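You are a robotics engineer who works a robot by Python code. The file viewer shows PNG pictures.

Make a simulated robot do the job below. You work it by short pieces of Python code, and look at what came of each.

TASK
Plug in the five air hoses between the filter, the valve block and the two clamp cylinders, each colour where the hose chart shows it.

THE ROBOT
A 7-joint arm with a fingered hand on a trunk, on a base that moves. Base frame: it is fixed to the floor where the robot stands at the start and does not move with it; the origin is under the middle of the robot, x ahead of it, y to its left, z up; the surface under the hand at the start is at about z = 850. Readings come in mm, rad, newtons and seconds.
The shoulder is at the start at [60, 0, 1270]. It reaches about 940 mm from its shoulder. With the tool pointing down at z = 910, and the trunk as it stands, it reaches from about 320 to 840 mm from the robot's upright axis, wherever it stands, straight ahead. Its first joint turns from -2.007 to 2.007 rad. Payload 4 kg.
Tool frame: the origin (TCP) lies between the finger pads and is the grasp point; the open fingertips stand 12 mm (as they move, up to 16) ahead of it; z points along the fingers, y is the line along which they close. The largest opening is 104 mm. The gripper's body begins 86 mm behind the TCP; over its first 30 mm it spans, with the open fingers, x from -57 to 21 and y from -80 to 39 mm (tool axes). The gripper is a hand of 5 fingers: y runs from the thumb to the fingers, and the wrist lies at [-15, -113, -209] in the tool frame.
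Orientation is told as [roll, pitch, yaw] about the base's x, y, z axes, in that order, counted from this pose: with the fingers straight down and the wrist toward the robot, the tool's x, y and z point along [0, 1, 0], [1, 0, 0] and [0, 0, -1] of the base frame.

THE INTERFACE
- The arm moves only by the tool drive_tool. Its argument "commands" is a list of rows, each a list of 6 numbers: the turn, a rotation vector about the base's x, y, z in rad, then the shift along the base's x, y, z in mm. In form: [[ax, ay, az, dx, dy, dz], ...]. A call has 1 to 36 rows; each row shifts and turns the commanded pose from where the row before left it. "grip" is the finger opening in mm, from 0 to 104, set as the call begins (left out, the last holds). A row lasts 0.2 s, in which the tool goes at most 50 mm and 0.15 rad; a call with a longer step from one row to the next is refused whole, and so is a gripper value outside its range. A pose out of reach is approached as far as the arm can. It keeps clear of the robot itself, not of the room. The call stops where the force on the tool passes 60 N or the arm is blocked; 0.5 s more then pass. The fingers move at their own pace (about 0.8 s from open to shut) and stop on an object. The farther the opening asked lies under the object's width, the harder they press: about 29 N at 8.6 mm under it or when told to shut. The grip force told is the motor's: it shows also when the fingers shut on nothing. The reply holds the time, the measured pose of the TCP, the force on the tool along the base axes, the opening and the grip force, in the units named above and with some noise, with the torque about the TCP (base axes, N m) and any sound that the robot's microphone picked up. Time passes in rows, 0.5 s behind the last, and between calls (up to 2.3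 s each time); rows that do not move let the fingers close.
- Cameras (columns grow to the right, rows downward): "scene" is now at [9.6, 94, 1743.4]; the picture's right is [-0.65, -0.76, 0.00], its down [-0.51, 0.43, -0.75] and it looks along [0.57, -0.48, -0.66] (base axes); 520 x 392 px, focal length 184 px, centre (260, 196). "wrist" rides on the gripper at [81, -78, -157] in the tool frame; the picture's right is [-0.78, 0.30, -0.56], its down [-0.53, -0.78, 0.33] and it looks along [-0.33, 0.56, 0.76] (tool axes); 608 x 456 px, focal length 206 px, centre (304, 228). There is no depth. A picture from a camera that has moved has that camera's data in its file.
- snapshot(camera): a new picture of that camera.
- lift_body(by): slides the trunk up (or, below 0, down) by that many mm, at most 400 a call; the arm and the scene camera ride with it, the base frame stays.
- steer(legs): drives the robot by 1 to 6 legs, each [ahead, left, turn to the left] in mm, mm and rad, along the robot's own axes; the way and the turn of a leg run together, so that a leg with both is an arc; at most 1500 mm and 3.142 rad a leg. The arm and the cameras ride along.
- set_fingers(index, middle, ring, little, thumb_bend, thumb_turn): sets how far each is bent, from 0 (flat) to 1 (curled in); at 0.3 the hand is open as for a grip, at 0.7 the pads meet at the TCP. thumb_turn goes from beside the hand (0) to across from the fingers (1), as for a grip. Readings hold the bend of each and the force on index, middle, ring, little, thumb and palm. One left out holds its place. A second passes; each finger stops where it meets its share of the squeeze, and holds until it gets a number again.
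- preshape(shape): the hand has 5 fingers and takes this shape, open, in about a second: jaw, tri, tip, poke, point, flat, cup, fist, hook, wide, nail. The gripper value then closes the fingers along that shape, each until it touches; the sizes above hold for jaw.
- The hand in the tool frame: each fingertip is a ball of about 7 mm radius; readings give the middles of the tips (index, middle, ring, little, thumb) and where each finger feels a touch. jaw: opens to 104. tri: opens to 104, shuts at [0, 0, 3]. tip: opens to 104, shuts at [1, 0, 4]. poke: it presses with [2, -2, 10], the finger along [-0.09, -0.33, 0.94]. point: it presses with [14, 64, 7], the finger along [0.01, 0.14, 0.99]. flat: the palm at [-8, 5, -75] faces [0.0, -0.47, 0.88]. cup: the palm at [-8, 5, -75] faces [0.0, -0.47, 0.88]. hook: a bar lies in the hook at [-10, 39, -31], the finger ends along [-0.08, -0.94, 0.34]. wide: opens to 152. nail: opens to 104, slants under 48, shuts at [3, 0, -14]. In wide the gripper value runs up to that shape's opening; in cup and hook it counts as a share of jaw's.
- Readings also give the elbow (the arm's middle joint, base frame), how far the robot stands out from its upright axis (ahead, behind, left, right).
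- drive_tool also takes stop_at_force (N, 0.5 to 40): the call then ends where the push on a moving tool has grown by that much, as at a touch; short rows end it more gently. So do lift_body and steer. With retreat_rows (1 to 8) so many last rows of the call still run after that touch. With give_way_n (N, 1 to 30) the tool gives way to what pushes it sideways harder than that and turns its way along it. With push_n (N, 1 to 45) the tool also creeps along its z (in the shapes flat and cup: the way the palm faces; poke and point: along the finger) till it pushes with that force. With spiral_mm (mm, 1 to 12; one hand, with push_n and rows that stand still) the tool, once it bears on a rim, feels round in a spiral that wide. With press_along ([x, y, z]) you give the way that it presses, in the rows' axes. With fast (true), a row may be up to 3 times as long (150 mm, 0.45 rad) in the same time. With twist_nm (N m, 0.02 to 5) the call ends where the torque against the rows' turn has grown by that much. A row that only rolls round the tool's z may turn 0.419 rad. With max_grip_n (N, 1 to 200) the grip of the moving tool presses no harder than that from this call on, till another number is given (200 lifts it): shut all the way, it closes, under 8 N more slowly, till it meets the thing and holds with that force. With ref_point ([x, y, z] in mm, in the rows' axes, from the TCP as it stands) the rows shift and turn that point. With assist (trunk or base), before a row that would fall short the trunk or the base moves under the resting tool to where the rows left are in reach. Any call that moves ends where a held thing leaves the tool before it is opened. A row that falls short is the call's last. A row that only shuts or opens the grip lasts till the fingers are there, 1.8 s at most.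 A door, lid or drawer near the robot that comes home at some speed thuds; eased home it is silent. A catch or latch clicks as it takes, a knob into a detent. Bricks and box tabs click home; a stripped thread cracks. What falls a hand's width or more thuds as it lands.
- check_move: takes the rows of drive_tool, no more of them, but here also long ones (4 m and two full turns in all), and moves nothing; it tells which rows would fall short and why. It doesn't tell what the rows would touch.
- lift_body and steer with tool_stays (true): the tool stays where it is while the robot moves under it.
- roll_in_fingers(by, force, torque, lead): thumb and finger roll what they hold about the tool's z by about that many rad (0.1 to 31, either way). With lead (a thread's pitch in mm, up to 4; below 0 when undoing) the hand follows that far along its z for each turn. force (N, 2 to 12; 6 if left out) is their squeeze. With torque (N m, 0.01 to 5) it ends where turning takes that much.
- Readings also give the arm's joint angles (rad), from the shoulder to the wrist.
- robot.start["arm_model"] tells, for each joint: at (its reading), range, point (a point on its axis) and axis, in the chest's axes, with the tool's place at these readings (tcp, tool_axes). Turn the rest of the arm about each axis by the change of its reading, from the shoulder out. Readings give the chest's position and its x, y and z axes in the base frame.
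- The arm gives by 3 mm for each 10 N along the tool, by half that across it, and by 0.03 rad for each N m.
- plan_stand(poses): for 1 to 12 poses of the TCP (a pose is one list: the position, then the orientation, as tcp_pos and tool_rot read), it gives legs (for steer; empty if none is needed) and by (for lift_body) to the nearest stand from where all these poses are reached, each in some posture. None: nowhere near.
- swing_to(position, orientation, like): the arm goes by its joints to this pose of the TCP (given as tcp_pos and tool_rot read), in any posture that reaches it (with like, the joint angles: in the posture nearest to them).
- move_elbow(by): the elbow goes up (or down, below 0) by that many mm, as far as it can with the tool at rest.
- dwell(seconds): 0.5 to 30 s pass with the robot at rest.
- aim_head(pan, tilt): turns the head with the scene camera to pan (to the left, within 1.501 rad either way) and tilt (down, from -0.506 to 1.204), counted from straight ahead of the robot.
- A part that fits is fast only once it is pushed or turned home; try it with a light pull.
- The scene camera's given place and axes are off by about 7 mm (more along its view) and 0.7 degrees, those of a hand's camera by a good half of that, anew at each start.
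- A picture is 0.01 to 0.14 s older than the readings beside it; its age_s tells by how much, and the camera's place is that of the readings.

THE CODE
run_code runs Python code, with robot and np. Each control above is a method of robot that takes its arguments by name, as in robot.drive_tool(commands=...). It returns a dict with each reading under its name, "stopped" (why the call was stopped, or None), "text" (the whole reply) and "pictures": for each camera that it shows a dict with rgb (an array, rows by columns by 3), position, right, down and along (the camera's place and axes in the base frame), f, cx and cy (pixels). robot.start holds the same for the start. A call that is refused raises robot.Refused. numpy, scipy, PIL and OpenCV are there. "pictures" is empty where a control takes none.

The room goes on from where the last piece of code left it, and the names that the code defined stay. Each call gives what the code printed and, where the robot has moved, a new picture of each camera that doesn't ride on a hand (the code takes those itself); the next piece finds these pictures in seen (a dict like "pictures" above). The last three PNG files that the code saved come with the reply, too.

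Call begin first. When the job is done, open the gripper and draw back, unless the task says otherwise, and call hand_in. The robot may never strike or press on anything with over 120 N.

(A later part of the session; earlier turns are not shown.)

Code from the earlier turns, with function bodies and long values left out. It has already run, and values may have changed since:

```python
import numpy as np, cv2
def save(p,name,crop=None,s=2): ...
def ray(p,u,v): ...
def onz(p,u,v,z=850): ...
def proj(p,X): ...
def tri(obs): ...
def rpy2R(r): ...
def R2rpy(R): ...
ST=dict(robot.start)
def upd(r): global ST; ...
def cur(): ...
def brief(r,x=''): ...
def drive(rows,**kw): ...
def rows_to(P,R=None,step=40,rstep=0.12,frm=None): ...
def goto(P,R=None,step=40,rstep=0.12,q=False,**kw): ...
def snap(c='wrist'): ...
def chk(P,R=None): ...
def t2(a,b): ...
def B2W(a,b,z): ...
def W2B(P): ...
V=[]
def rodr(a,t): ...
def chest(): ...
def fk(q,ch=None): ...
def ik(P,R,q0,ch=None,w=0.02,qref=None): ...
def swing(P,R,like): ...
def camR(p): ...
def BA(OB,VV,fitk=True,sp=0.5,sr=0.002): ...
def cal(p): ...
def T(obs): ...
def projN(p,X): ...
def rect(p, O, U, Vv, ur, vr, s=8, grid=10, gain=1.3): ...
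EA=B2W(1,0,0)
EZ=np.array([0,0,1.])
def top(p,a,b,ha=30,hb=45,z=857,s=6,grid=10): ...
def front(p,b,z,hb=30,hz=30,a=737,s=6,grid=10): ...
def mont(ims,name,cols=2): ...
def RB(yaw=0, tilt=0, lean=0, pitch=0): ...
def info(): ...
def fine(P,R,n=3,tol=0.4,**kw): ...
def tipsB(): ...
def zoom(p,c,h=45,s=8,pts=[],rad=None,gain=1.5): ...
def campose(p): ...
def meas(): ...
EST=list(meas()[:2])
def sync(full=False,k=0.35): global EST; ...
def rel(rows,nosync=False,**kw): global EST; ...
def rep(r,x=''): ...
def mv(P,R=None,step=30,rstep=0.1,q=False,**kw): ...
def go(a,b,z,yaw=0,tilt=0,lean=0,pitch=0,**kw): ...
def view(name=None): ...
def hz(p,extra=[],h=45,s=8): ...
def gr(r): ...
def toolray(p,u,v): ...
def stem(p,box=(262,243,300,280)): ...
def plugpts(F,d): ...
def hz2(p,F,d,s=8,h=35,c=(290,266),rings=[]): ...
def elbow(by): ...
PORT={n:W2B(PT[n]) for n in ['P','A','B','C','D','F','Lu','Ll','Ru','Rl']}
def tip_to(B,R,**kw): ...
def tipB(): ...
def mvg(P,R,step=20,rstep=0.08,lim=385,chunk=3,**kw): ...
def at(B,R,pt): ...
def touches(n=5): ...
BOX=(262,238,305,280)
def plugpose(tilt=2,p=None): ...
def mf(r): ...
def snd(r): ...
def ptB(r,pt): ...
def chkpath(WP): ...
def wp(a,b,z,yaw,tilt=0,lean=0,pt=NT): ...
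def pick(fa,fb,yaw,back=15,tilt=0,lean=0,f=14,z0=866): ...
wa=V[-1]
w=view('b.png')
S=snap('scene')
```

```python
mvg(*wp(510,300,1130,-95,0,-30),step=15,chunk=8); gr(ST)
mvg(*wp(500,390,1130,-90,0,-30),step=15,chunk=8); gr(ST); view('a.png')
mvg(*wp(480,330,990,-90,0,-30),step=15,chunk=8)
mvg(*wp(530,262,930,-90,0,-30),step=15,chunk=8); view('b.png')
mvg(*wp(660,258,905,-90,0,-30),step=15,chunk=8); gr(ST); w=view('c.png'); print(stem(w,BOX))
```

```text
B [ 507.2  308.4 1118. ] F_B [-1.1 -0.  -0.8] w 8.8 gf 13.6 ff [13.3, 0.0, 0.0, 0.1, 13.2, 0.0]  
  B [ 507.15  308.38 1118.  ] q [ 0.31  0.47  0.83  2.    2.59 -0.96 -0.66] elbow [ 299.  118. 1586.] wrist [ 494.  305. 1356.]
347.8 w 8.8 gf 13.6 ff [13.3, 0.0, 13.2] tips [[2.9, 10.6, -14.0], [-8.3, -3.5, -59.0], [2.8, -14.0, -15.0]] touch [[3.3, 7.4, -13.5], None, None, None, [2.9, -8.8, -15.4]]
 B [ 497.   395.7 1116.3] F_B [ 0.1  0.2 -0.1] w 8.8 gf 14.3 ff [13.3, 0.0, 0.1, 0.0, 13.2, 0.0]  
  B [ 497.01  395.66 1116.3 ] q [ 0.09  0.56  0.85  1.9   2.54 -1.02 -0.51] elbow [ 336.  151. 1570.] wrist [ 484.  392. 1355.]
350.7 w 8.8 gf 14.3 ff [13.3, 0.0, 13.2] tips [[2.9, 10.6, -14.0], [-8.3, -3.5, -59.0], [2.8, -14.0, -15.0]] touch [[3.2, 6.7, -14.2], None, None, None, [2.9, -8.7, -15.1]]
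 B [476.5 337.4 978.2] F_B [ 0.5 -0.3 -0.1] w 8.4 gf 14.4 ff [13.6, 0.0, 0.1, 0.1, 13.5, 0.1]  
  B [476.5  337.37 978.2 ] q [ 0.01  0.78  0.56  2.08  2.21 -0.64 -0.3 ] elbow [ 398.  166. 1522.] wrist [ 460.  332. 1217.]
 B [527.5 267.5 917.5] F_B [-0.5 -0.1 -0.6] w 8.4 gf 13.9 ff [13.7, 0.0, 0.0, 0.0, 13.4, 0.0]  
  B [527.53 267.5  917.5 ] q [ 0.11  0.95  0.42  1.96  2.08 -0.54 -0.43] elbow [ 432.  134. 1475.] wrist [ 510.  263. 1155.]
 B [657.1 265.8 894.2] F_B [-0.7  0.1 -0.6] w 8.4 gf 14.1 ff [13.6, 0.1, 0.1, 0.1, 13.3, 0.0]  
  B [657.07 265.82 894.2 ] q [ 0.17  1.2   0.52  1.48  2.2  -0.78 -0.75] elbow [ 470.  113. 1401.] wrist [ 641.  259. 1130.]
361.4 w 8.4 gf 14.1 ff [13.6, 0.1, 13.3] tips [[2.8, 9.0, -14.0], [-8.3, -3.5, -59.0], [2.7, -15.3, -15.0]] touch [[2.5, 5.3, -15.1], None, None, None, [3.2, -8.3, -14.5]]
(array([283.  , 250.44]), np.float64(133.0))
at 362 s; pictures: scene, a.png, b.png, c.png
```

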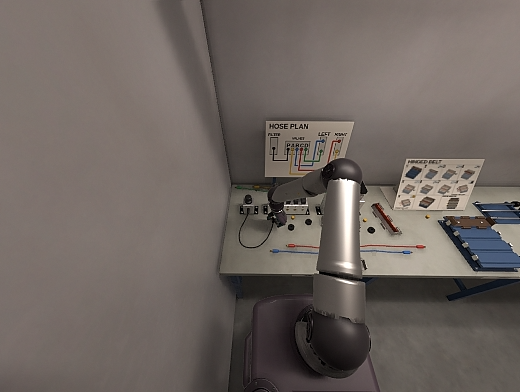

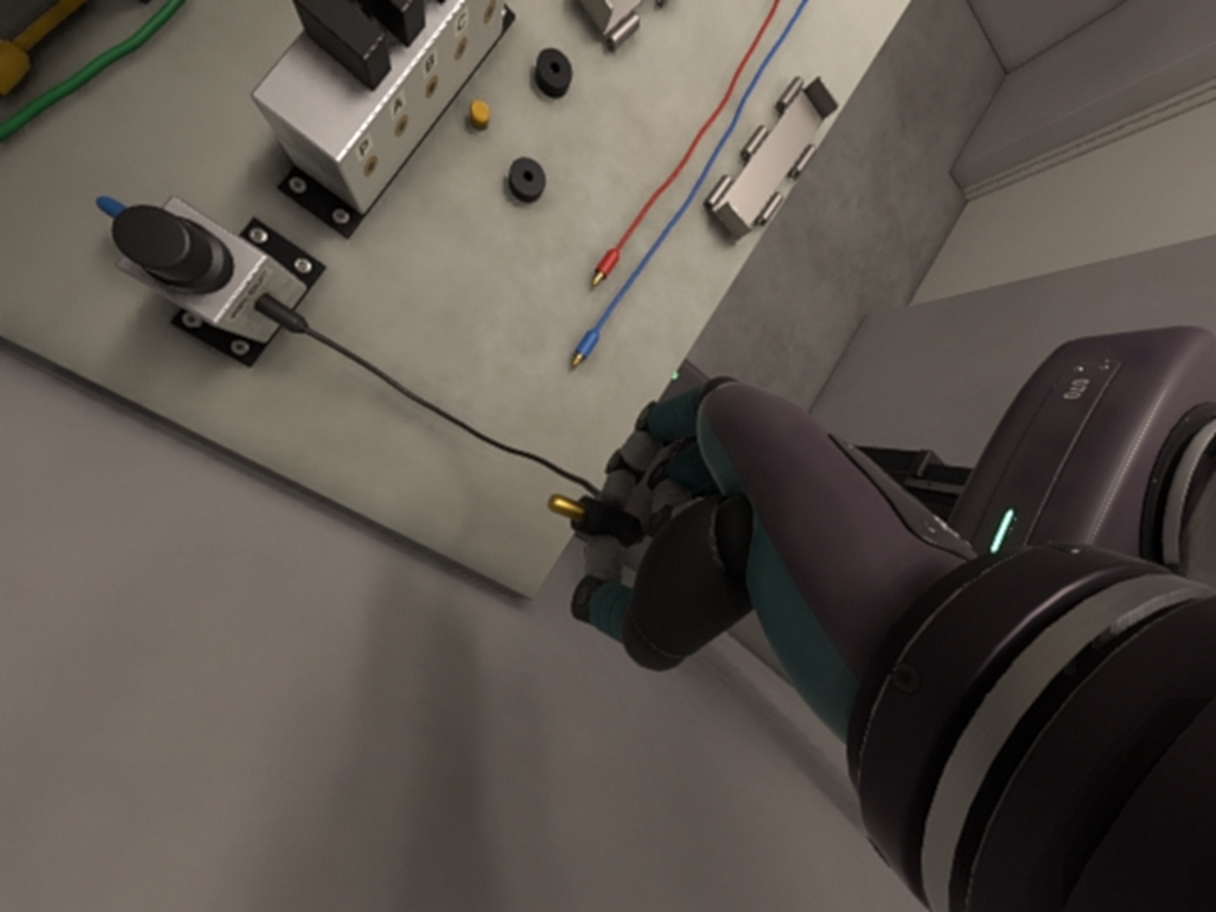

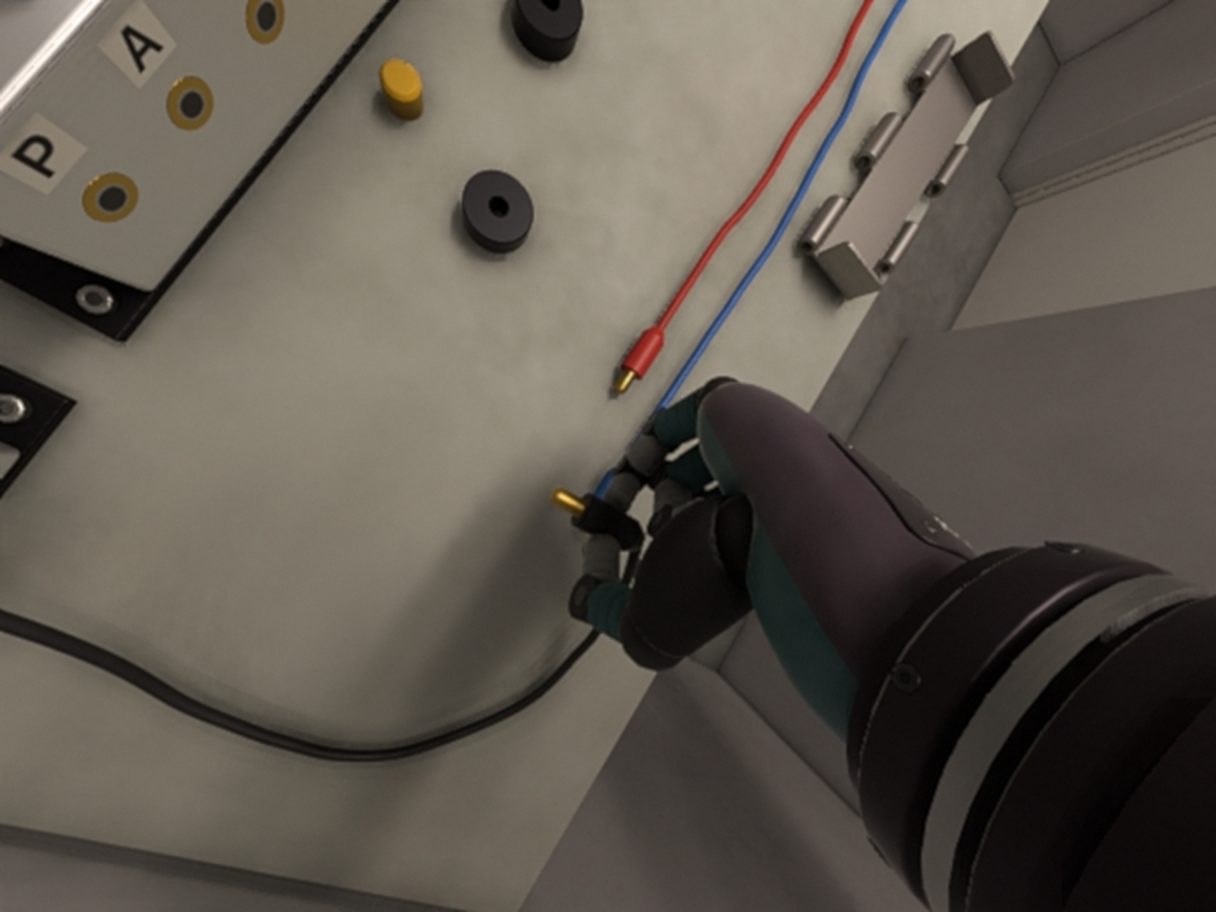

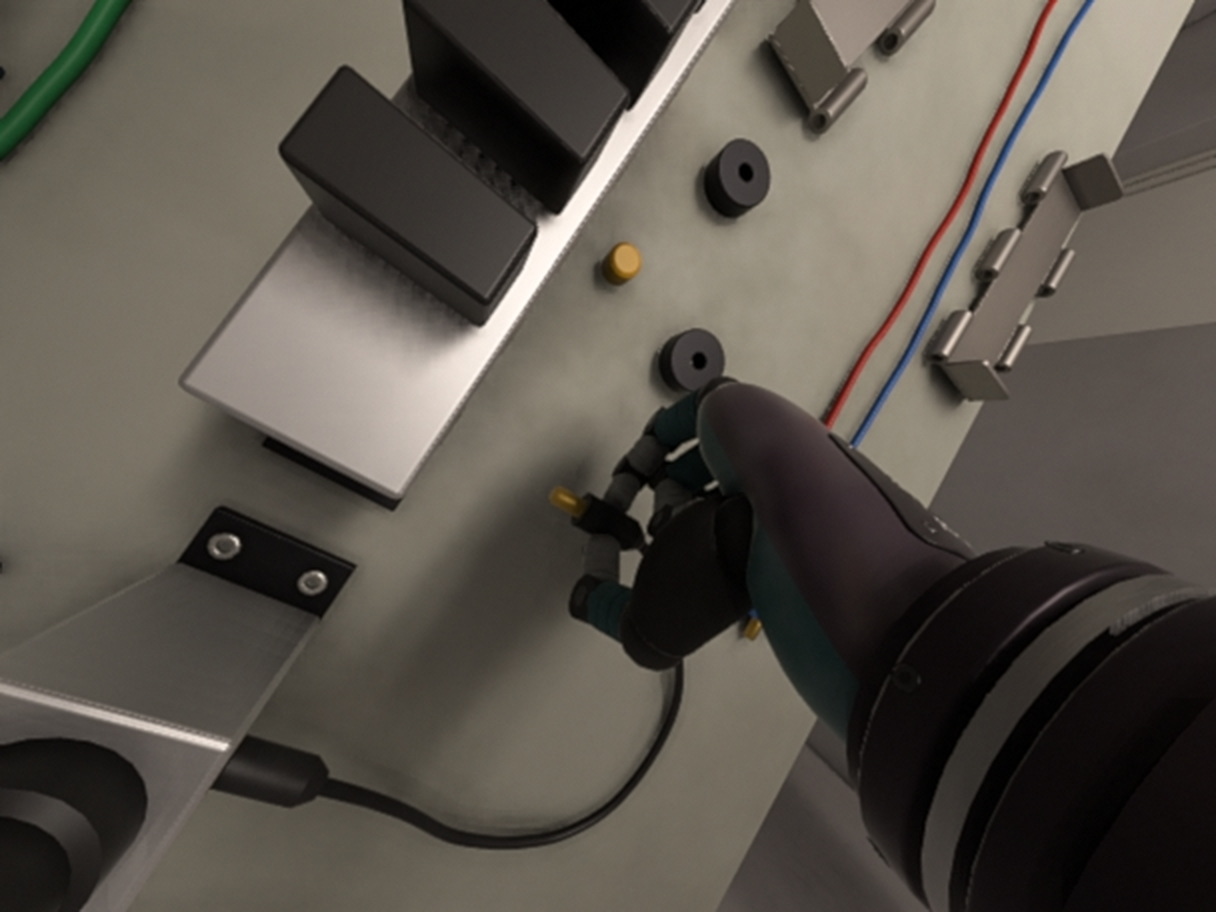

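```python
mont([zoom(p,(297,260),28,9,gain=1.6) for p in (wa,V[-4],V[-3],V[-2],V[-1])],'a.png',3)
mid,X,ax,p=plugpose(0)
```

```text
touch [[3.3, 5.8, -14.1], [2.7, -9.2, -15.0]] stem px [283.01 250.44] X [ 26.81  -3.63 -14.57] dist 23.870641849439885 ax [ 1.   -0.08  0.  ]
at 364 s; pictures: scene, a.png
```

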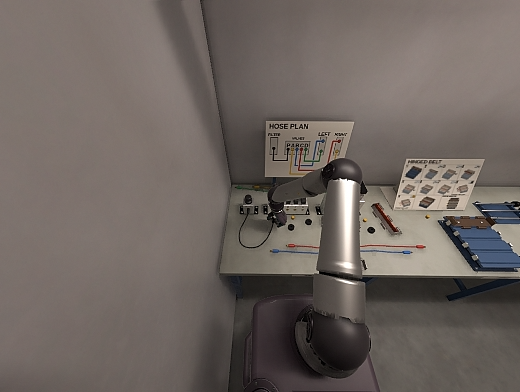

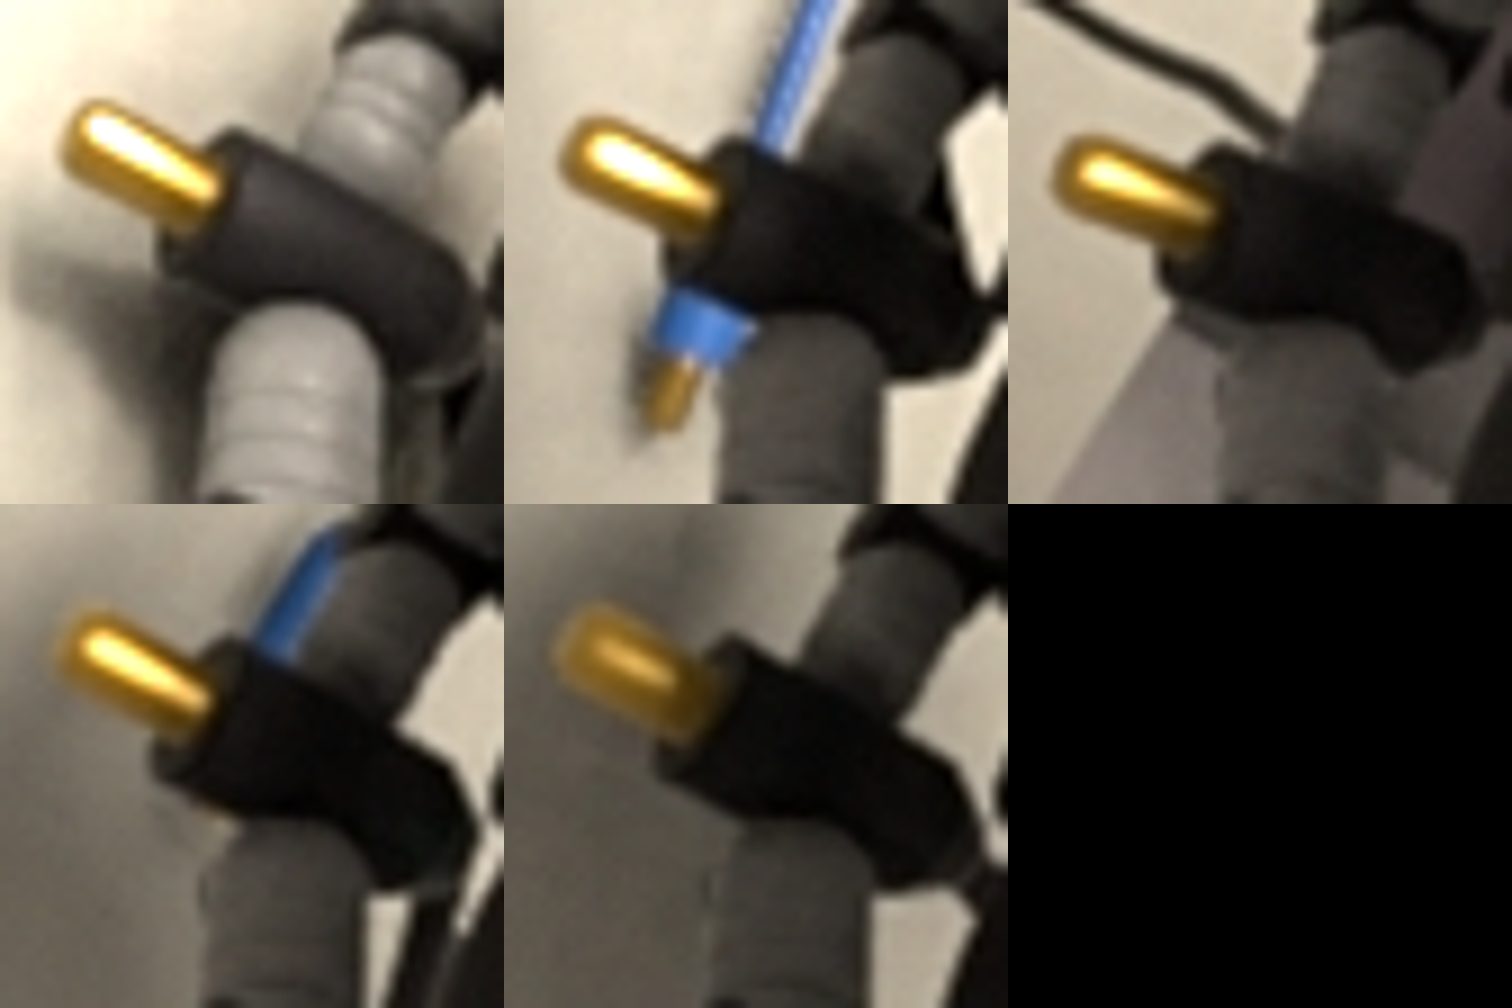

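```python
OFF=np.array([0,0.6,1.7])
def start_in(name,R,off=OFF):
    B=PORT[name]+off
    tip_to([715,B[1],B[2]],R,step=10,q=True); sync(k=0.5)
    tip_to([730,B[1],B[2]],R,step=4,stop_at_force=3); 
    r=rel([[0,0,0,*(EA*1.0)]]*14,stop_at_force=3); rep(r); print('tip',tipB(),'aim',B)
    return r
def spiral(mm=4,f=5):
    r=rel([[0]*6]*3,push_n=f,spiral_mm=mm,press_along=[float(v) for v in EA]); rep(r); print([l for l in r['text'].split('\n') if 'went' in l],'tip',tipB()); gr(r); return r
tipT=X+7*ax
Rins=RB(-90,0,-30)
r=start_in('P',Rins)
w=view(); hz2(w,tipT-14*ax,ax,c=(295,258)).save('a.png')
```

```text
B [696.3 262.8 885.1] F_B [-0.4  0.1 -0.2] w 8.3 gf 14.4 ff [14.3, 0.0, 0.0, 0.0, 14.0, 0.0]  
 B [707.9 261.8 885.3] F_B [-3.2 -0.2 -0.5] w 8.3 gf 13.9 ff [13.7, 0.1, 0.0, 0.0, 14.2, 0.0] STOP: stopped in row 14: the force on the tool changed by as much as was asked; the commanded pose now lies on the row's line, as far along as the tool got 
tip [741.79 258.63 900.8 ] aim [736.59 258.38 901.24]
at 371 s; pictures: scene, a.png
```

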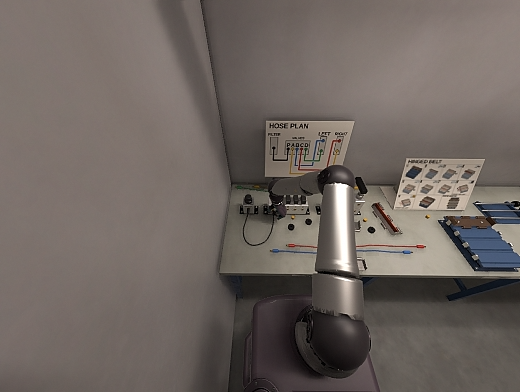

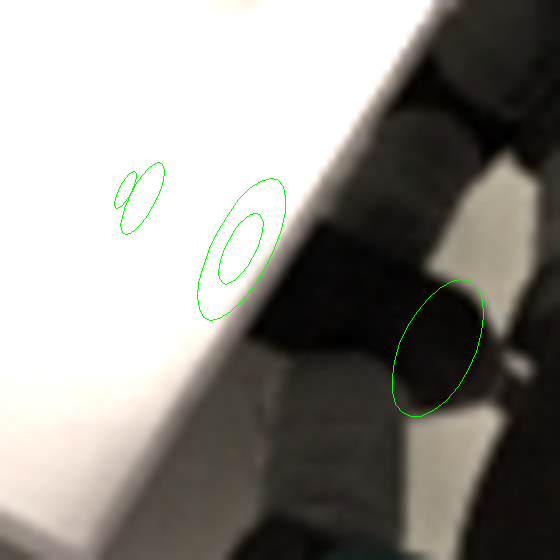

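```python
def pinchpush(fmax=18,grip=20,n=22):
    rel([[0]*6]*2,grip=0,max_grip_n=grip,nosync=True)
    for i in range(n):
        r=rel([[0,0,0,*(EA*1.2)]]+[[0]*6]*2,nosync=True); F=mf(r); t=r.get('touch')
        print(i,'tip',ptB(r,tipT).round(1),'F',F.round(1),'T',W2B(r['ft_torque']),'w',r['width'],r['finger forces'],[t[0],t[4]] if t else None,snd(r),r['stopped'] or '')
        if F[0]<-fmax or r['stopped'] or snd(r): break
    return r
def unload():
    for i in range(12):
        F=mf(ST)
        if F[0]>-2.5: break
        r=rel([[0,0,0,*(EA*max(-5,F[0]/2.4))]]+[[0]*6]*3,nosync=True)
    print('unloaded',mf(ST),'tip',ptB(ST,tipT))
r=pinchpush(); unload()
```

```text
0 tip [741.7 258.5 899.6] F [-3.7 -1.  -0.8] T [ 0.02 -0.03 -0.03] w 8.3 [18.5, 0.1, 0.0, 0.1, 17.4, 0.0] [[4.4, 6.6, -13.6], [3.0, -9.2, -15.6]] [] 
1 tip [742.2 258.6 899.8] F [-4.7 -1.2 -1.2] T [ 0.03 -0.06 -0.04] w 8.3 [18.6, 0.1, 0.0, 0.1, 17.5, 0.2] [[3.6, 7.1, -14.5], [3.2, -9.3, -15.3]] [] 
2 tip [742.7 258.4 899.6] F [-6.7 -0.3 -1.3] T [ 0.02 -0.09 -0.06] w 8.3 [18.0, 0.1, 0.0, 0.0, 18.2, 0.0] [[5.0, 6.7, -13.9], [3.1, -8.9, -15.3]] [] 
3 tip [745.3 258.3 899.9] F [-6.5  0.4 -0.4] T [-0.02 -0.08 -0.05] w 8.2 [17.8, 0.0, 0.0, 0.0, 18.2, 0.0] [[4.4, 6.7, -14.2], [3.5, -9.8, -15.1]] [] 
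4 tip [745.7 258.4 899.7] F [-7.4  0.3  0.1] T [ 0.   -0.1  -0.04] w 8.2 [17.6, 0.0, 0.0, 0.1, 18.5, 0.0] [[3.9, 7.2, -13.4], [2.9, -9.1, -15.3]] [] 
5 tip [745.7 258.5 899.6] F [-8.6  0.1 -0. ] T [-0.04 -0.1  -0.13] w 8.3 [17.5, 0.1, 0.0, 0.0, 18.4, 0.1] [[4.2, 6.5, -14.0], [3.7, -9.0, -14.7]] [] 
6 tip [745.6 259.  899.7] F [-10.4   0.   -0. ] T [-0.03 -0.12 -0.06] w 8.3 [17.9, 0.1, 0.1, 0.0, 18.4, 0.1] [[3.9, 7.2, -13.6], [3.0, -9.3, -15.0]] [] 
7 tip [745.9 259.1 899.6] F [-12.6  -0.7  -0.4] T [-0.   -0.13 -0.1 ] w 8.3 [17.8, 0.0, 0.0, 0.0, 18.4, 0.1] [[4.5, 7.3, -13.7], [2.5, -9.4, -13.7]] [] 
8 tip [746.9 258.5 899.3] F [-14.4  -0.3   0.2] T [ 0.03 -0.24 -0.12] w 8.3 [17.6, 0.0, 0.0, 0.0, 18.4, 0.0] [[4.4, 7.2, -14.1], [2.6, -8.6, -14.8]] [] 
9 tip [747.  259.6 899.5] F [-16.5  -0.9   0.2] T [ 0.02 -0.22 -0.12] w 8.3 [17.6, 0.0, 0.0, 0.0, 18.5, 0.0] [[4.2, 7.2, -13.9], [3.4, -9.2, -14.9]] [] 
10 tip [749.2 259.5 899.4] F [-17.3  -0.5   0.6] T [ 0.01 -0.16 -0.21] w 8.2 [17.9, 0.0, 0.0, 0.0, 19.1, 0.0] [[4.2, 6.8, -14.1], [1.0, -8.8, -14.6]] [] 
11 tip [749.7 259.5 899.2] F [-16.5  -0.7   0.9] T [ 0.02 -0.19 -0.2 ] w 8.2 [17.9, 0.0, 0.0, 0.0, 19.1, 0.0] [[3.8, 7.8, -13.3], [-0.5, -9.3, -14.4]] [] 
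12 tip [750.1 259.4 898.5] F [-17.6  -0.7   1. ] T [ 0.02 -0.22 -0.16] w 8.2 [18.1, 0.0, 0.1, 0.0, 19.4, 0.0] [[3.8, 7.0, -14.5], [-0.1, -8.6, -14.8]] [] 
13 tip [750.2 260.4 899.4] F [-20.2  -0.9   0.9] T [ 0.   -0.25 -0.21] w 8.1 [18.2, 0.0, 0.0, 0.0, 19.9, 0.0] [[5.1, 7.3, -14.4], [1.2, -9.3, -15.1]] [] 
unloaded [ 0.34  0.67 -1.23] tip [747.34 258.59 900.52]
at 384 s; pictures: scene
```

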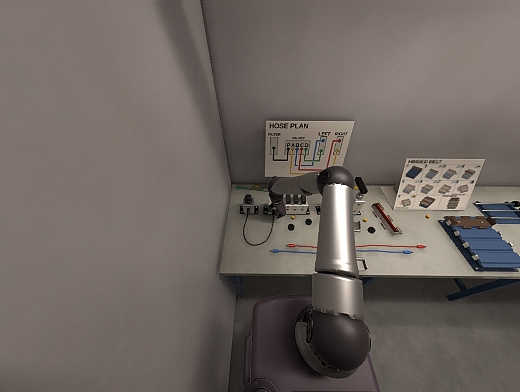

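```python
PK=np.array([2.3,0.0,3.2])
def release(g=26):
    r=rel([[0]*6]*4,grip=g,nosync=True); rep(r); sync(True)
    R=EST[1]; mv(EST[0]-R[:,2]*30+np.array([0,0,8])-EA*5,R,step=8)
def poke_setup(name,tilt=40,lean=-20,dz=-0.5,db=-0.3):
    B=PORT[name]; R=RB(-90,tilt,lean)
    mvg(at((680,B[1],B[2]+45),R,PK),R,chunk=8)
    r=upd(robot.preshape(shape='poke')); r=rel([[0]*6]*3,grip=0,max_grip_n=200)
    mv(at((676,B[1]+db,B[2]+15),R,PK),R,step=8)
    w=view('b.png'); top(w,715,B[1],35,30,z=B[2],s=10,grid=5).save('a.png'); return w
release(); w=poke_setup('P')
```

```text
B [712.7 262.2 886.5] F_B [ 0.4 -0.4  0. ] w 26.1 gf 0.1 ff [0.1, 0.0, 0.0, 0.1, 0.1, 0.0]  
 B [709.  248.2 921. ] F_B [ 0.4 -0.3 -0.3] w 26.3 gf 0.1 ff [0.1, 0.0, 0.1, 0.0, 0.0, 0.0]  
 B [676.2 257.6 943.8] F_B [-0.4  0.1  1. ] w 26.3 gf 0.2 ff [0.0, 0.1, 0.0, 0.0, 0.0, 0.0]  
  B [676.18 257.59 943.8 ] q [-0.39  1.01 -0.04  1.81  1.42 -0.52  0.8 ] elbow [ 421.  282. 1456.] wrist [ 531.  311. 1126.]
 B [672.5 256.3 914.7] F_B [-0.4 -0.5 -0.3] w 0.1 gf 0.0 ff [0.1, 0.1, 0.0, 0.0, 0.0, 0.1]
at 396 s; pictures: scene, b.png, a.png
```

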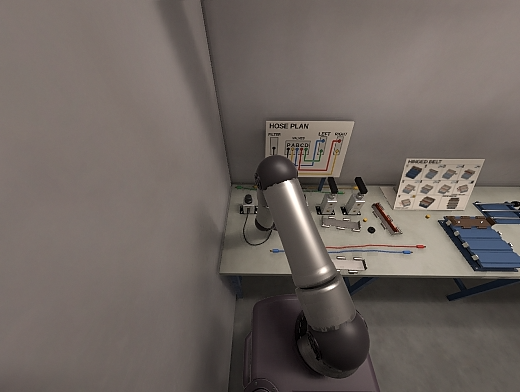

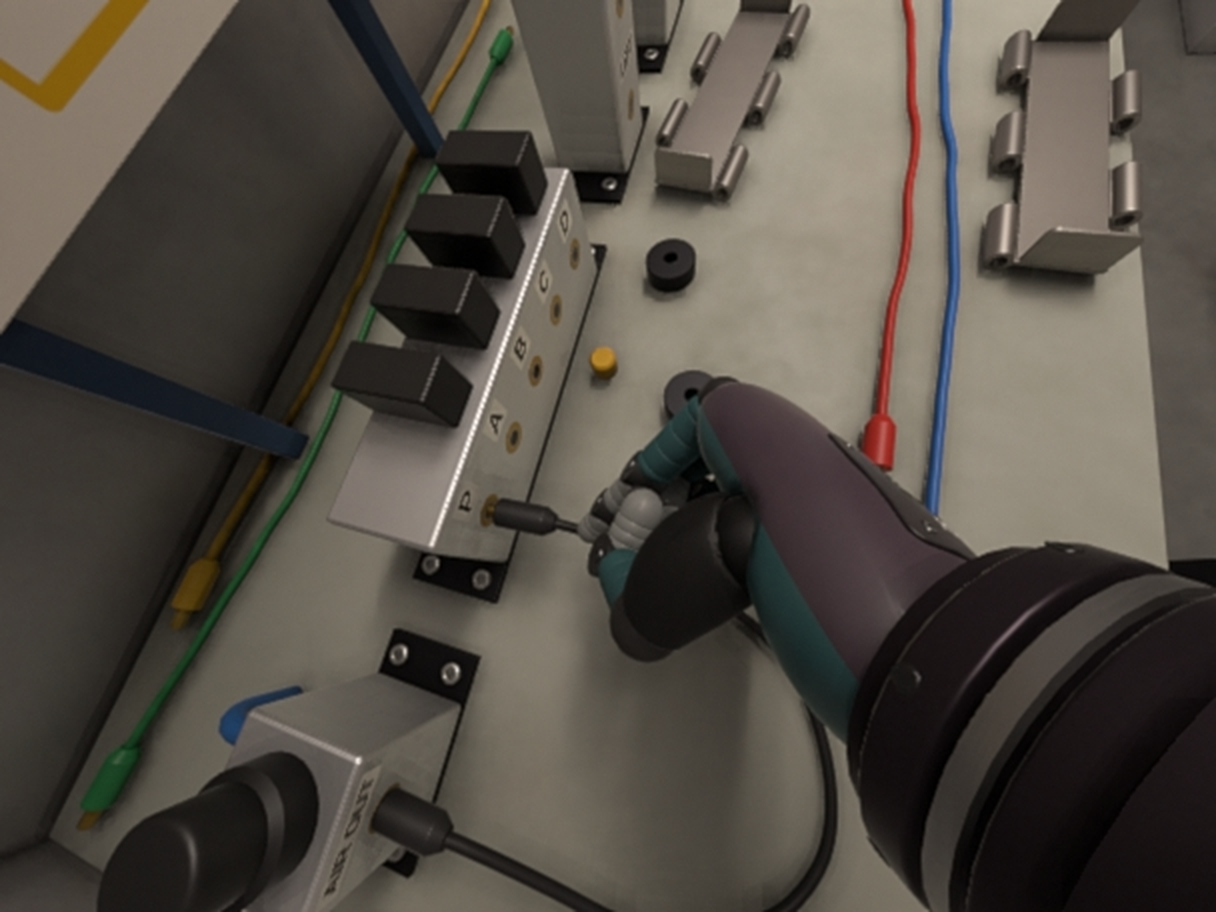

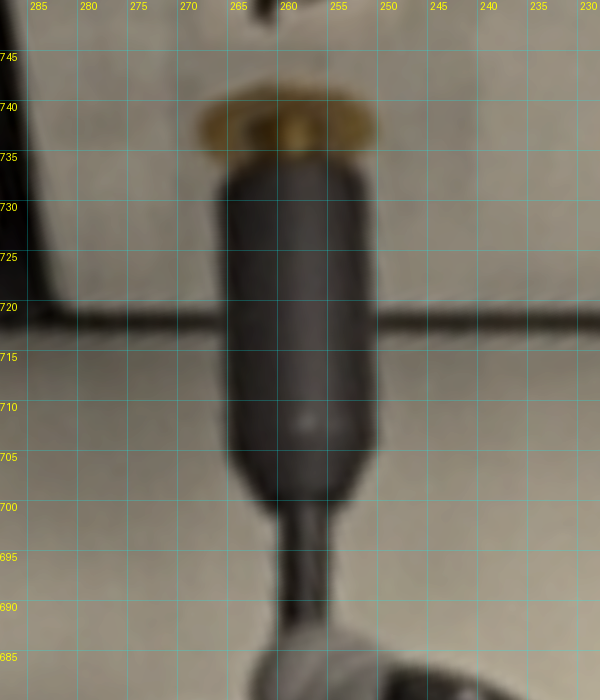

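```python
def poke(name,tilt=40,lean=-20,dz=2,db=-0.5,fmax=40,a0=686):
    B=PORT[name]; R=RB(-90,tilt,lean)
    mv(at((a0,B[1]+db,B[2]+dz),R,PK),R,step=3,stop_at_force=4)
    ims=[]; got=False
    for i in range(34):
        r=rel([[0,0,0,*(EA*1.5)]]+[[0]*6]*2,nosync=True); t=r.get('touch'); F=mf(r); b=ptB(r,r['fingertips'][0])
        print(i,'ball',b.round(1),'F',F.round(1),r['finger forces'][0],t[0] if t else None,snd(r),r['stopped'] or '')
        if i%5==0: ims.append(zoom(snap(),(280,260),35,5))
        if snd(r): got=True
        if F[0]<-fmax or r['stopped'] or got or b[0]>704: break
    ims.append(zoom(snap(),(280,260),35,5))
    r=rel([[0,0,0,*(-EA*6)]]*5+[[0,0,0,*(-EA*5+EZ*4)]]*4+[[0]*6],nosync=True); rep(r); sync(True)
    w=view('b.png'); ims.append(zoom(w,(250,260),35,5)); mont(ims,'a.png',3); return got
poke('P')
```

```text
B [680.4 256.9 902.9] F_B [ 0.8 -0.   0.7] w 0.1 gf 0.0 ff [0.0, 0.1, 0.1, 0.0, 0.0, 0.0]  
0 ball [685.4 258.4 900.6] F [-1.   0.  -0.4] 0.1 None [] 
1 ball [687.8 258.9 902.1] F [-2.1  0.5 -0.4] 0.1 None [] 
2 ball [689.9 256.  900.5] F [-1.8  0.4  0. ] 0.0 None [] 
3 ball [688.1 256.7 902.1] F [-3.  -0.   0.2] 0.0 None [] 
4 ball [691.5 257.8 900.8] F [-4.2  0.1 -0.6] 0.0 None [] 
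5 ball [690.5 258.4 900.5] F [-4.8  0.4  0. ] 0.1 None [] 
6 ball [691.6 257.1 901.2] F [-7.  -0.2  0.4] 2.5 [4.6, 2.9, 10.2] [] 
7 ball [692.5 256.  899.2] F [-10.5  -0.   -0.1] 5.4 [4.7, 5.3, 11.2] [] 
8 ball [693.  254.7 897.6] F [-12.4  -0.5  -0.5] 6.7 [4.9, 5.1, 10.7] [] 
9 ball [693.2 259.2 904.4] F [-14.   -0.8  -0.2] 9.2 [6.3, -0.4, 10.7] [] 
10 ball [702.3 266.7 910.6] F [-11.6  -1.9  -0.1] 1.6 [5.0, -5.9, 3.4] [] 
11 ball [700.7 266.5 909.4] F [-3.1  4.3  7.4] 10.1 [5.2, -1.5, 5.1] [] 
12 ball [702.6 264.8 908.1] F [-6.6  6.7  9.8] 15.0 [4.8, 1.8, 5.8] [] 
13 ball [702.8 264.6 906.7] F [-9.9  8.  12.5] 16.5 [5.0, 3.1, 6.4] [] 
14 ball [706.2 265.  909.5] F [-9.   9.2 12.8] 17.6 [0.9, 2.3, 5.1] [] 
 B [654.5 258.7 917.2] F_B [-0.8  0.2  0.3] w 0.1 gf 0.2 ff [0.1, 0.1, 0.1, 0.1, 0.0, 0.0]
at 414 s; pictures: scene, b.png, a.png
```

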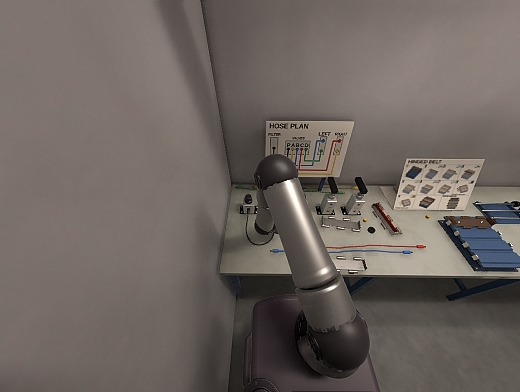

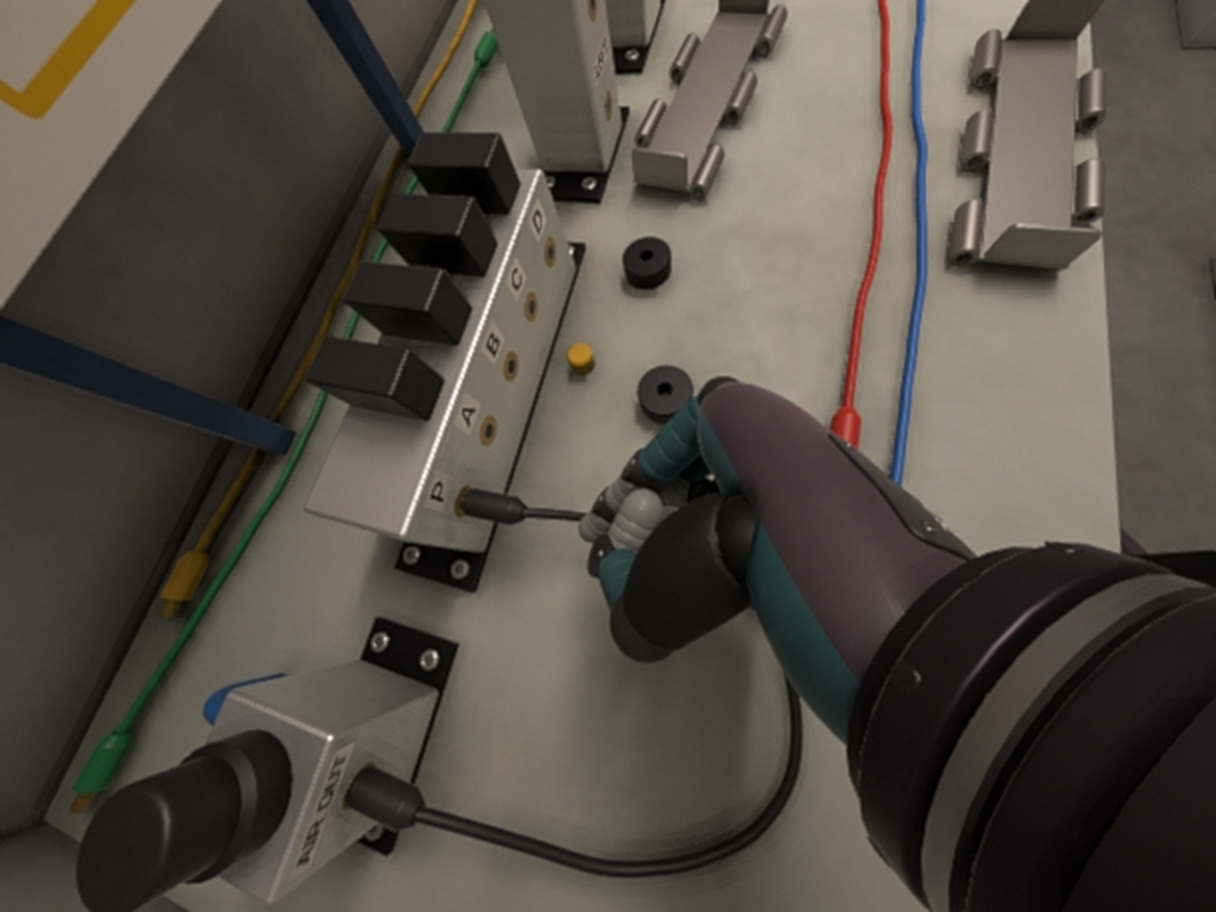

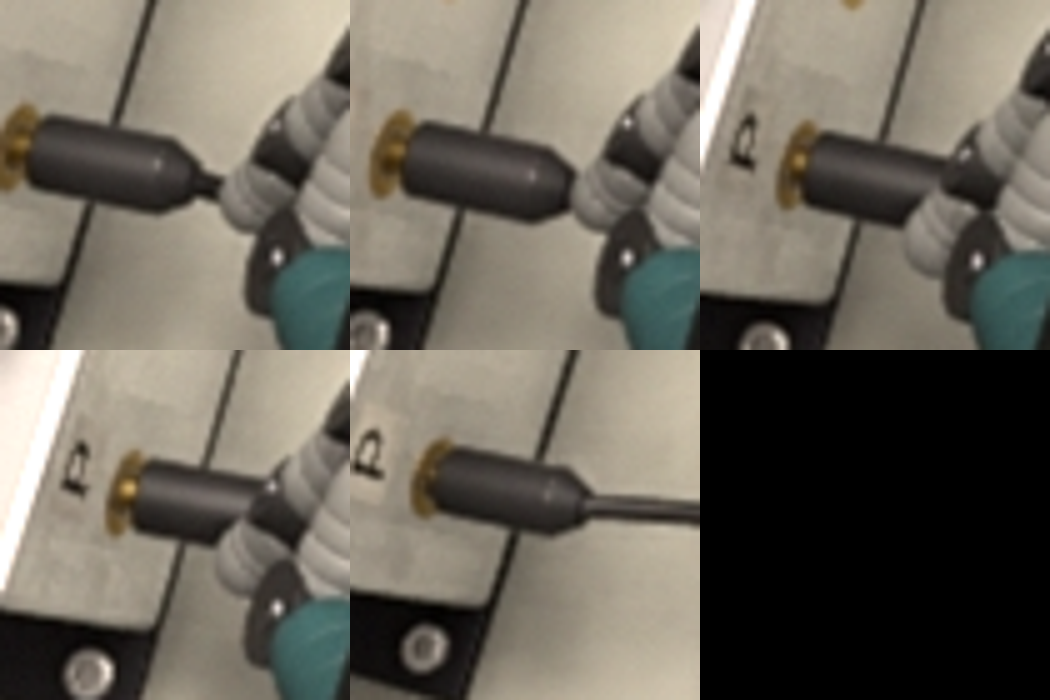

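```python
def poke(name,tilt=22,lean=-20,dz=-1,db=-0.5,fmax=40,a0=686,yaw=-93):
    B=PORT[name]; R=RB(yaw,tilt,lean)
    mv(at((672,B[1]+db,B[2]+14),R,PK),R,step=6,q=True)
    mv(at((a0,B[1]+db,B[2]+dz),R,PK),R,step=3,stop_at_force=4)
    ims=[]; got=False
    for i in range(34):
        r=rel([[0,0,0,*(EA*1.5)]]+[[0]*6]*2,nosync=True); t=r.get('touch'); F=mf(r); b=ptB(r,r['fingertips'][0])
        print(i,'ball',b.round(1),'F',F.round(1),r['finger forces'][0],r['fingertips'][0],t[0] if t else None,snd(r),r['stopped'] or '')
        if i%5==0: ims.append(zoom(snap(),(280,260),35,5))
        if snd(r): got=True
        if F[0]<-fmax or r['stopped'] or got or b[0]>704 or np.hypot(F[1],F[2])>7 or np.hypot(b[1]-B[1],b[2]-B[2])>8: break
    ims.append(zoom(snap(),(280,260),35,5))
    r=rel([[0,0,0,*(-EA*6)]]*5+[[0,0,0,*(-EA*5+EZ*4)]]*4+[[0]*6],nosync=True); rep(r); sync(True)
    w=view('b.png'); ims.append(zoom(w,(250,260),35,5)); mont(ims,'a.png',3); return got
poke('P')
```

```text
B [681.7 256.3 900.3] F_B [-1.9 -0.  -0.2] w 0.1 gf 0.2 ff [0.0, 0.0, 0.0, 0.0, 0.1, 0.1]  
0 ball [686.4 257.2 898.1] F [-1.3 -0.3  0.2] 0.0 [1.9, -0.2, 3.2] None [] 
1 ball [687.2 257.7 898.2] F [-2.   0.1 -0.4] 0.0 [1.9, -0.2, 3.2] None [] 
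2 ball [690.2 255.5 897.3] F [-2.3 -0.1 -0. ] 0.0 [1.9, -0.2, 3.2] None [] 
3 ball [690.7 255.6 896.5] F [-2.4  0.5  0.3] 0.1 [1.7, 2.2, 4.2] None [] 
4 ball [693.4 259.1 899.5] F [-3.8 -0.3 -0.3] 0.0 [1.8, -1.8, 2.6] None [] 
5 ball [693.6 255.6 898.5] F [-4.8  0.2 -0.1] 0.3 [2.5, 1.3, 2.9] [7.6, 1.0, 6.4] [] 
6 ball [694.1 255.8 898.2] F [-6.   0.3  0.2] 0.8 [2.5, 1.3, 2.9] [8.0, 1.4, 6.4] [] 
7 ball [694.9 256.6 898.3] F [-7.2 -0.3  0.2] 2.1 [1.8, -0.6, 2.4] [7.6, -1.5, 5.2] [] 
8 ball [695.6 256.4 898.5] F [-9.8  0.3  0.2] 3.4 [1.7, 1.0, 2.2] [6.2, 1.2, 5.0] [] 
9 ball [699.2 256.1 897.1] F [-11.5   1.    0.6] 4.9 [2.5, 3.0, 4.0] [5.8, 3.2, 6.1] [] 
10 ball [699.3 255.9 897.1] F [-12.2   0.7   0.3] 5.7 [2.5, 3.0, 4.0] [5.8, 2.7, 6.1] [] 
11 ball [696.9 255.3 896.2] F [-15.3   0.4   0.8] 8.5 [2.5, 3.0, 4.0] [6.0, 3.0, 5.7] [] 
12 ball [698.4 254.  896. ] F [-17.    0.2   1.3] 10.4 [2.5, 3.0, 4.0] [6.0, 3.3, 6.0] [] 
13 ball [701.  253.6 896.1] F [-16.9   0.4   0.5] 9.7 [2.5, 3.0, 4.0] [6.3, 2.9, 4.7] ['heard: snap'] 
 B [653.5 256.6 916.4] F_B [-0.8  0.3 -0.1] w 0.1 gf 0.0 ff [0.0, 0.0, 0.1, 0.0, 0.1, 0.1]
at 431 s; pictures: scene, b.png, a.png
```

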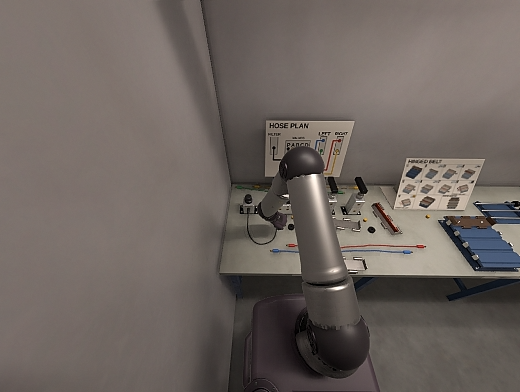

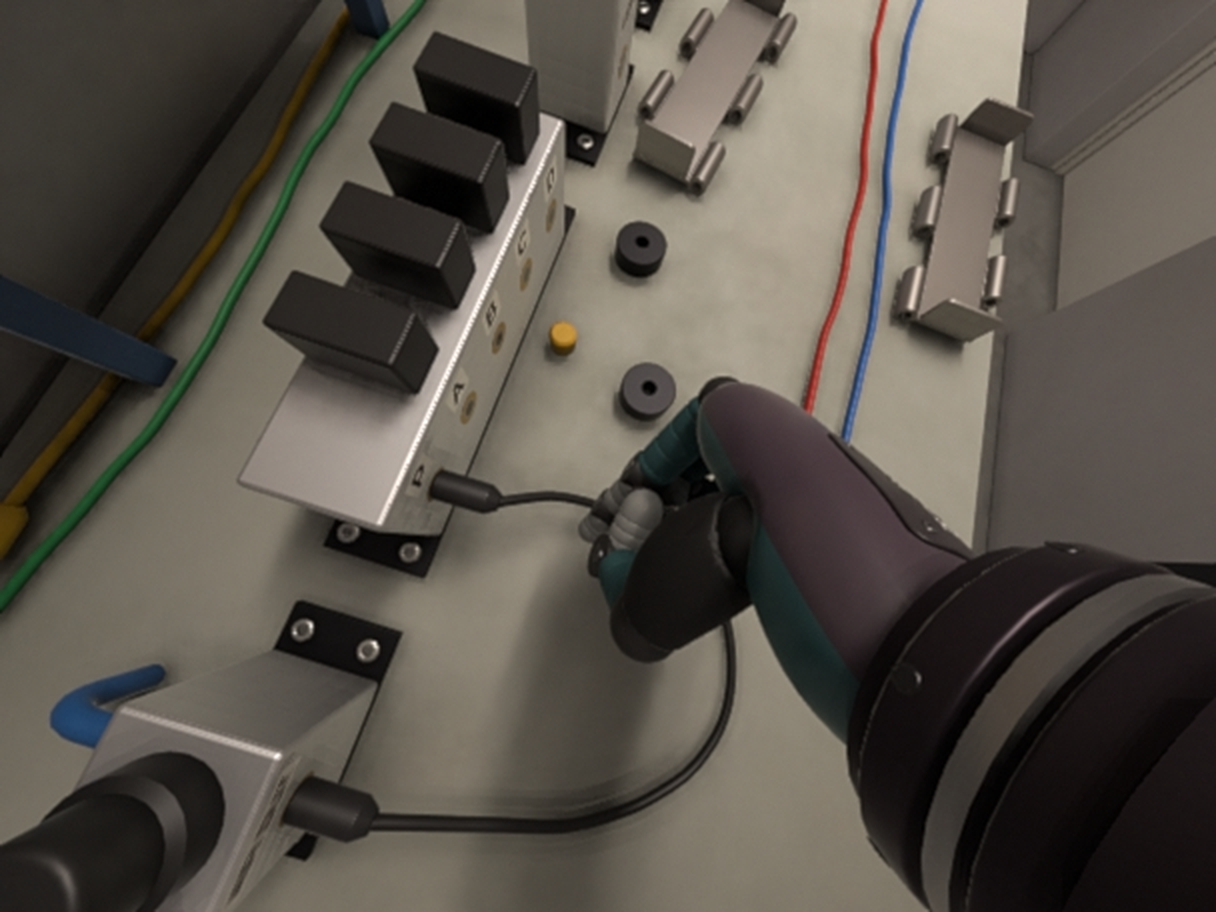

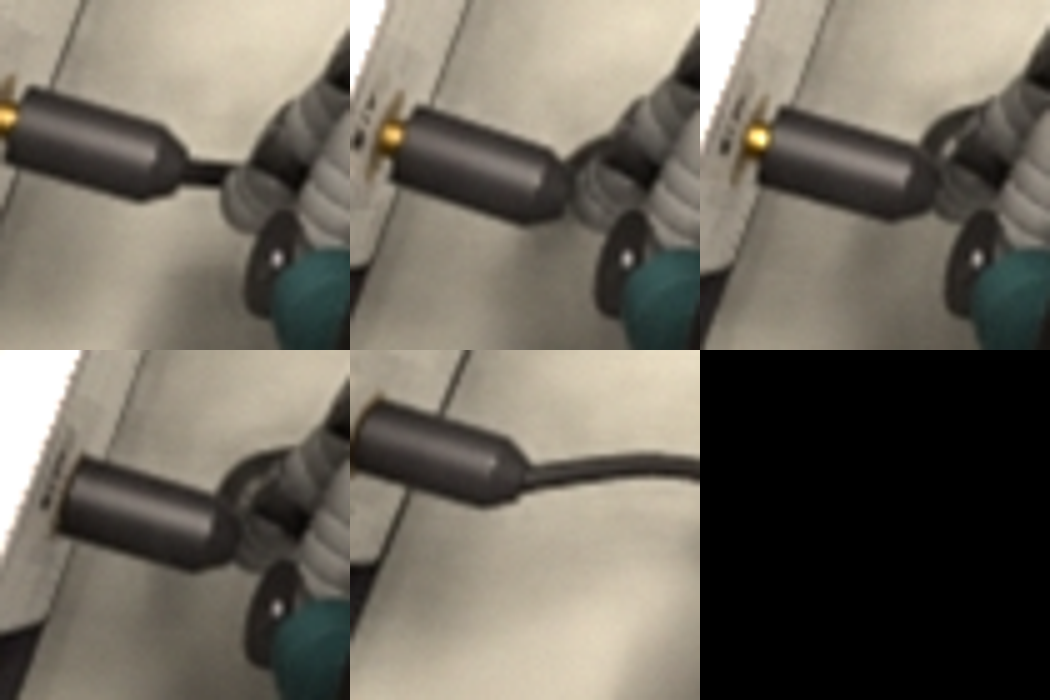

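```python
mvg(B2W(600,240,1000),RB(-80,15,-20),chunk=8)
r=upd(robot.preshape(shape='nail')); rel([[0]*6]*2,grip=28)
w=view()
for n,u,x in [('index DIP',(648,455),7),('index PIP',(668,410),9),('MCP',(720,390),11),('thumb IP',(580,618),3),('thumb MCP',(655,640),5)]:
    o,d=toolray(w,u[0]/2,u[1]/2); print(n,o+d*(x-o[0])/d[0])
mvg(B2W(540,120,1150),RB(0,0,0),step=30,chunk=6)
r=upd(robot.steer(legs=[[0,-190,0],[105,0,0]])); rep(r); print(W2B(r['robot x, y, heading'])); sync(True); info()
```

```text
B [600.3 238.7 999.6] F_B [-0.9  0.   0.8] w 0.1 gf 0.1 ff [0.0, 0.0, 0.0, 0.1, 0.0, 0.0]  
  B [600.34 238.72 999.6 ] q [-0.01  0.73  0.29  1.96  1.99 -0.56 -0.37] elbow [ 383.  172. 1530.] wrist [ 526.  264. 1225.]
index DIP [  7.    26.01 -32.92]
index PIP [  9.    46.32 -41.56]
MCP [ 11.    35.06 -75.33]
thumb IP [  3.   -41.87 -13.  ]
thumb MCP [  5.   -50.42 -62.36]
 B [ 540.4  119.4 1148.4] F_B [-0.3  0.1  0.6] w 28.0 gf 0.0 ff [0.0, 0.0, 0.0, 0.0, 0.0, 0.0]  
  B [ 540.4   119.37 1148.4 ] q [ 1.26  0.29  1.14  2.26  2.28 -0.17 -2.55] elbow [ 179.   69. 1604.] wrist [ 427.  105. 1358.]
 B [ 646.6  -65.1 1147.7] F_B [ 0.4 -0.2  0.2] w 28.0 gf 0.1 ff [0.0, 0.0, 0.0, 0.1, 0.0, 0.0]  
[199.11 -22.37  -0.2 ]
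  B [ 646.58  -65.08 1147.7 ] q [ 1.25  0.28  1.12  2.27  2.27 -0.16 -2.54] elbow [ 288. -110. 1608.] wrist [ 532.  -79. 1358.]
at 447 s; pictures: scene
```

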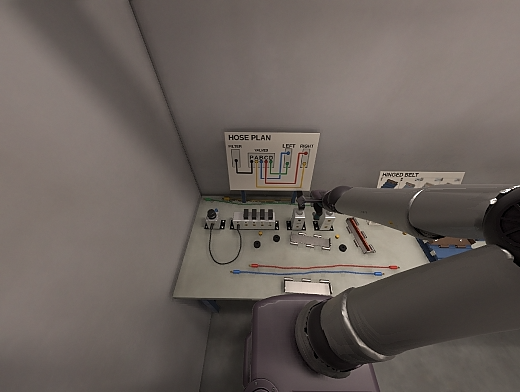

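```python
go(640,-150,1250,0,0,0); info()
P=B2W(680,-300,1250); q,e=ik(P,RB(0),[.5,.4,0,1.8,0,0.3,-.3]); print(q,e)
swing(P,RB(0),q); sync(True); info()
go(820,-340,1130,0,0,0); info(); w1=view('a.png')
go(880,-350,1020,0,8,0); info(); w2=view('b.png')
```

```text
B [ 638.4 -148.  1248.3] F_B [-0.1  0.3 -0.1] w 28.0 gf 0.0 ff [0.1, 0.1, 0.1, 0.0, 0.0, 0.0]  
  B [ 638.41 -147.95 1248.3 ] q [ 1.81  0.84  1.86  2.07  2.08 -0.83 -2.71] elbow [ 194. -271. 1506.] wrist [ 525. -162. 1459.]
[ 0.96  0.33  0.23  1.67  0.54  0.73 -1.08] 0.041721552411300565
 t 452.8 p [ 603.1 -433.5 1249.7] rot [-0.001, -0.002, -0.204] F [-0.4, 0.5, -1.1] T [0.0, 0.03, -0.03] w 28.0 gf 0.1 ff [0.1, 0.1, 0.0, 0.1, 0.0, 0.0]  
[0.96, 0.326, 0.236, 1.674, 0.543, 0.73, -1.086]
  B [ 679.62 -299.61 1249.7 ] q [ 0.96  0.33  0.24  1.67  0.54  0.73 -1.09] elbow [ 320. -111. 1602.] wrist [ 566. -316. 1459.]
 B [ 820.7 -342.5 1130.9] F_B [-0.4  0.4 -1.4] w 28.0 gf 0.0 ff [0.1, 0.0, 0.1, 0.1, 0.0, 0.0]  
  B [ 820.72 -342.5  1130.9 ] q [ 0.76  0.83  0.19  1.25  0.45  0.59 -0.97] elbow [ 443. -193. 1506.] wrist [ 705. -356. 1340.]
 B [ 878.5 -349.3 1018.9] F_B [-0.   0.1 -0.1] w 28.0 gf 0.0 ff [0.0, 0.0, 0.0, 0.1, 0.1, 0.0]  
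  B [ 878.47 -349.32 1018.9 ] q [ 0.74  1.21  0.22  0.88  0.47  0.67 -0.96] elbow [ 501. -237. 1392.] wrist [ 764. -394. 1226.]
at 457 s; pictures: scene, a.png, b.png
```

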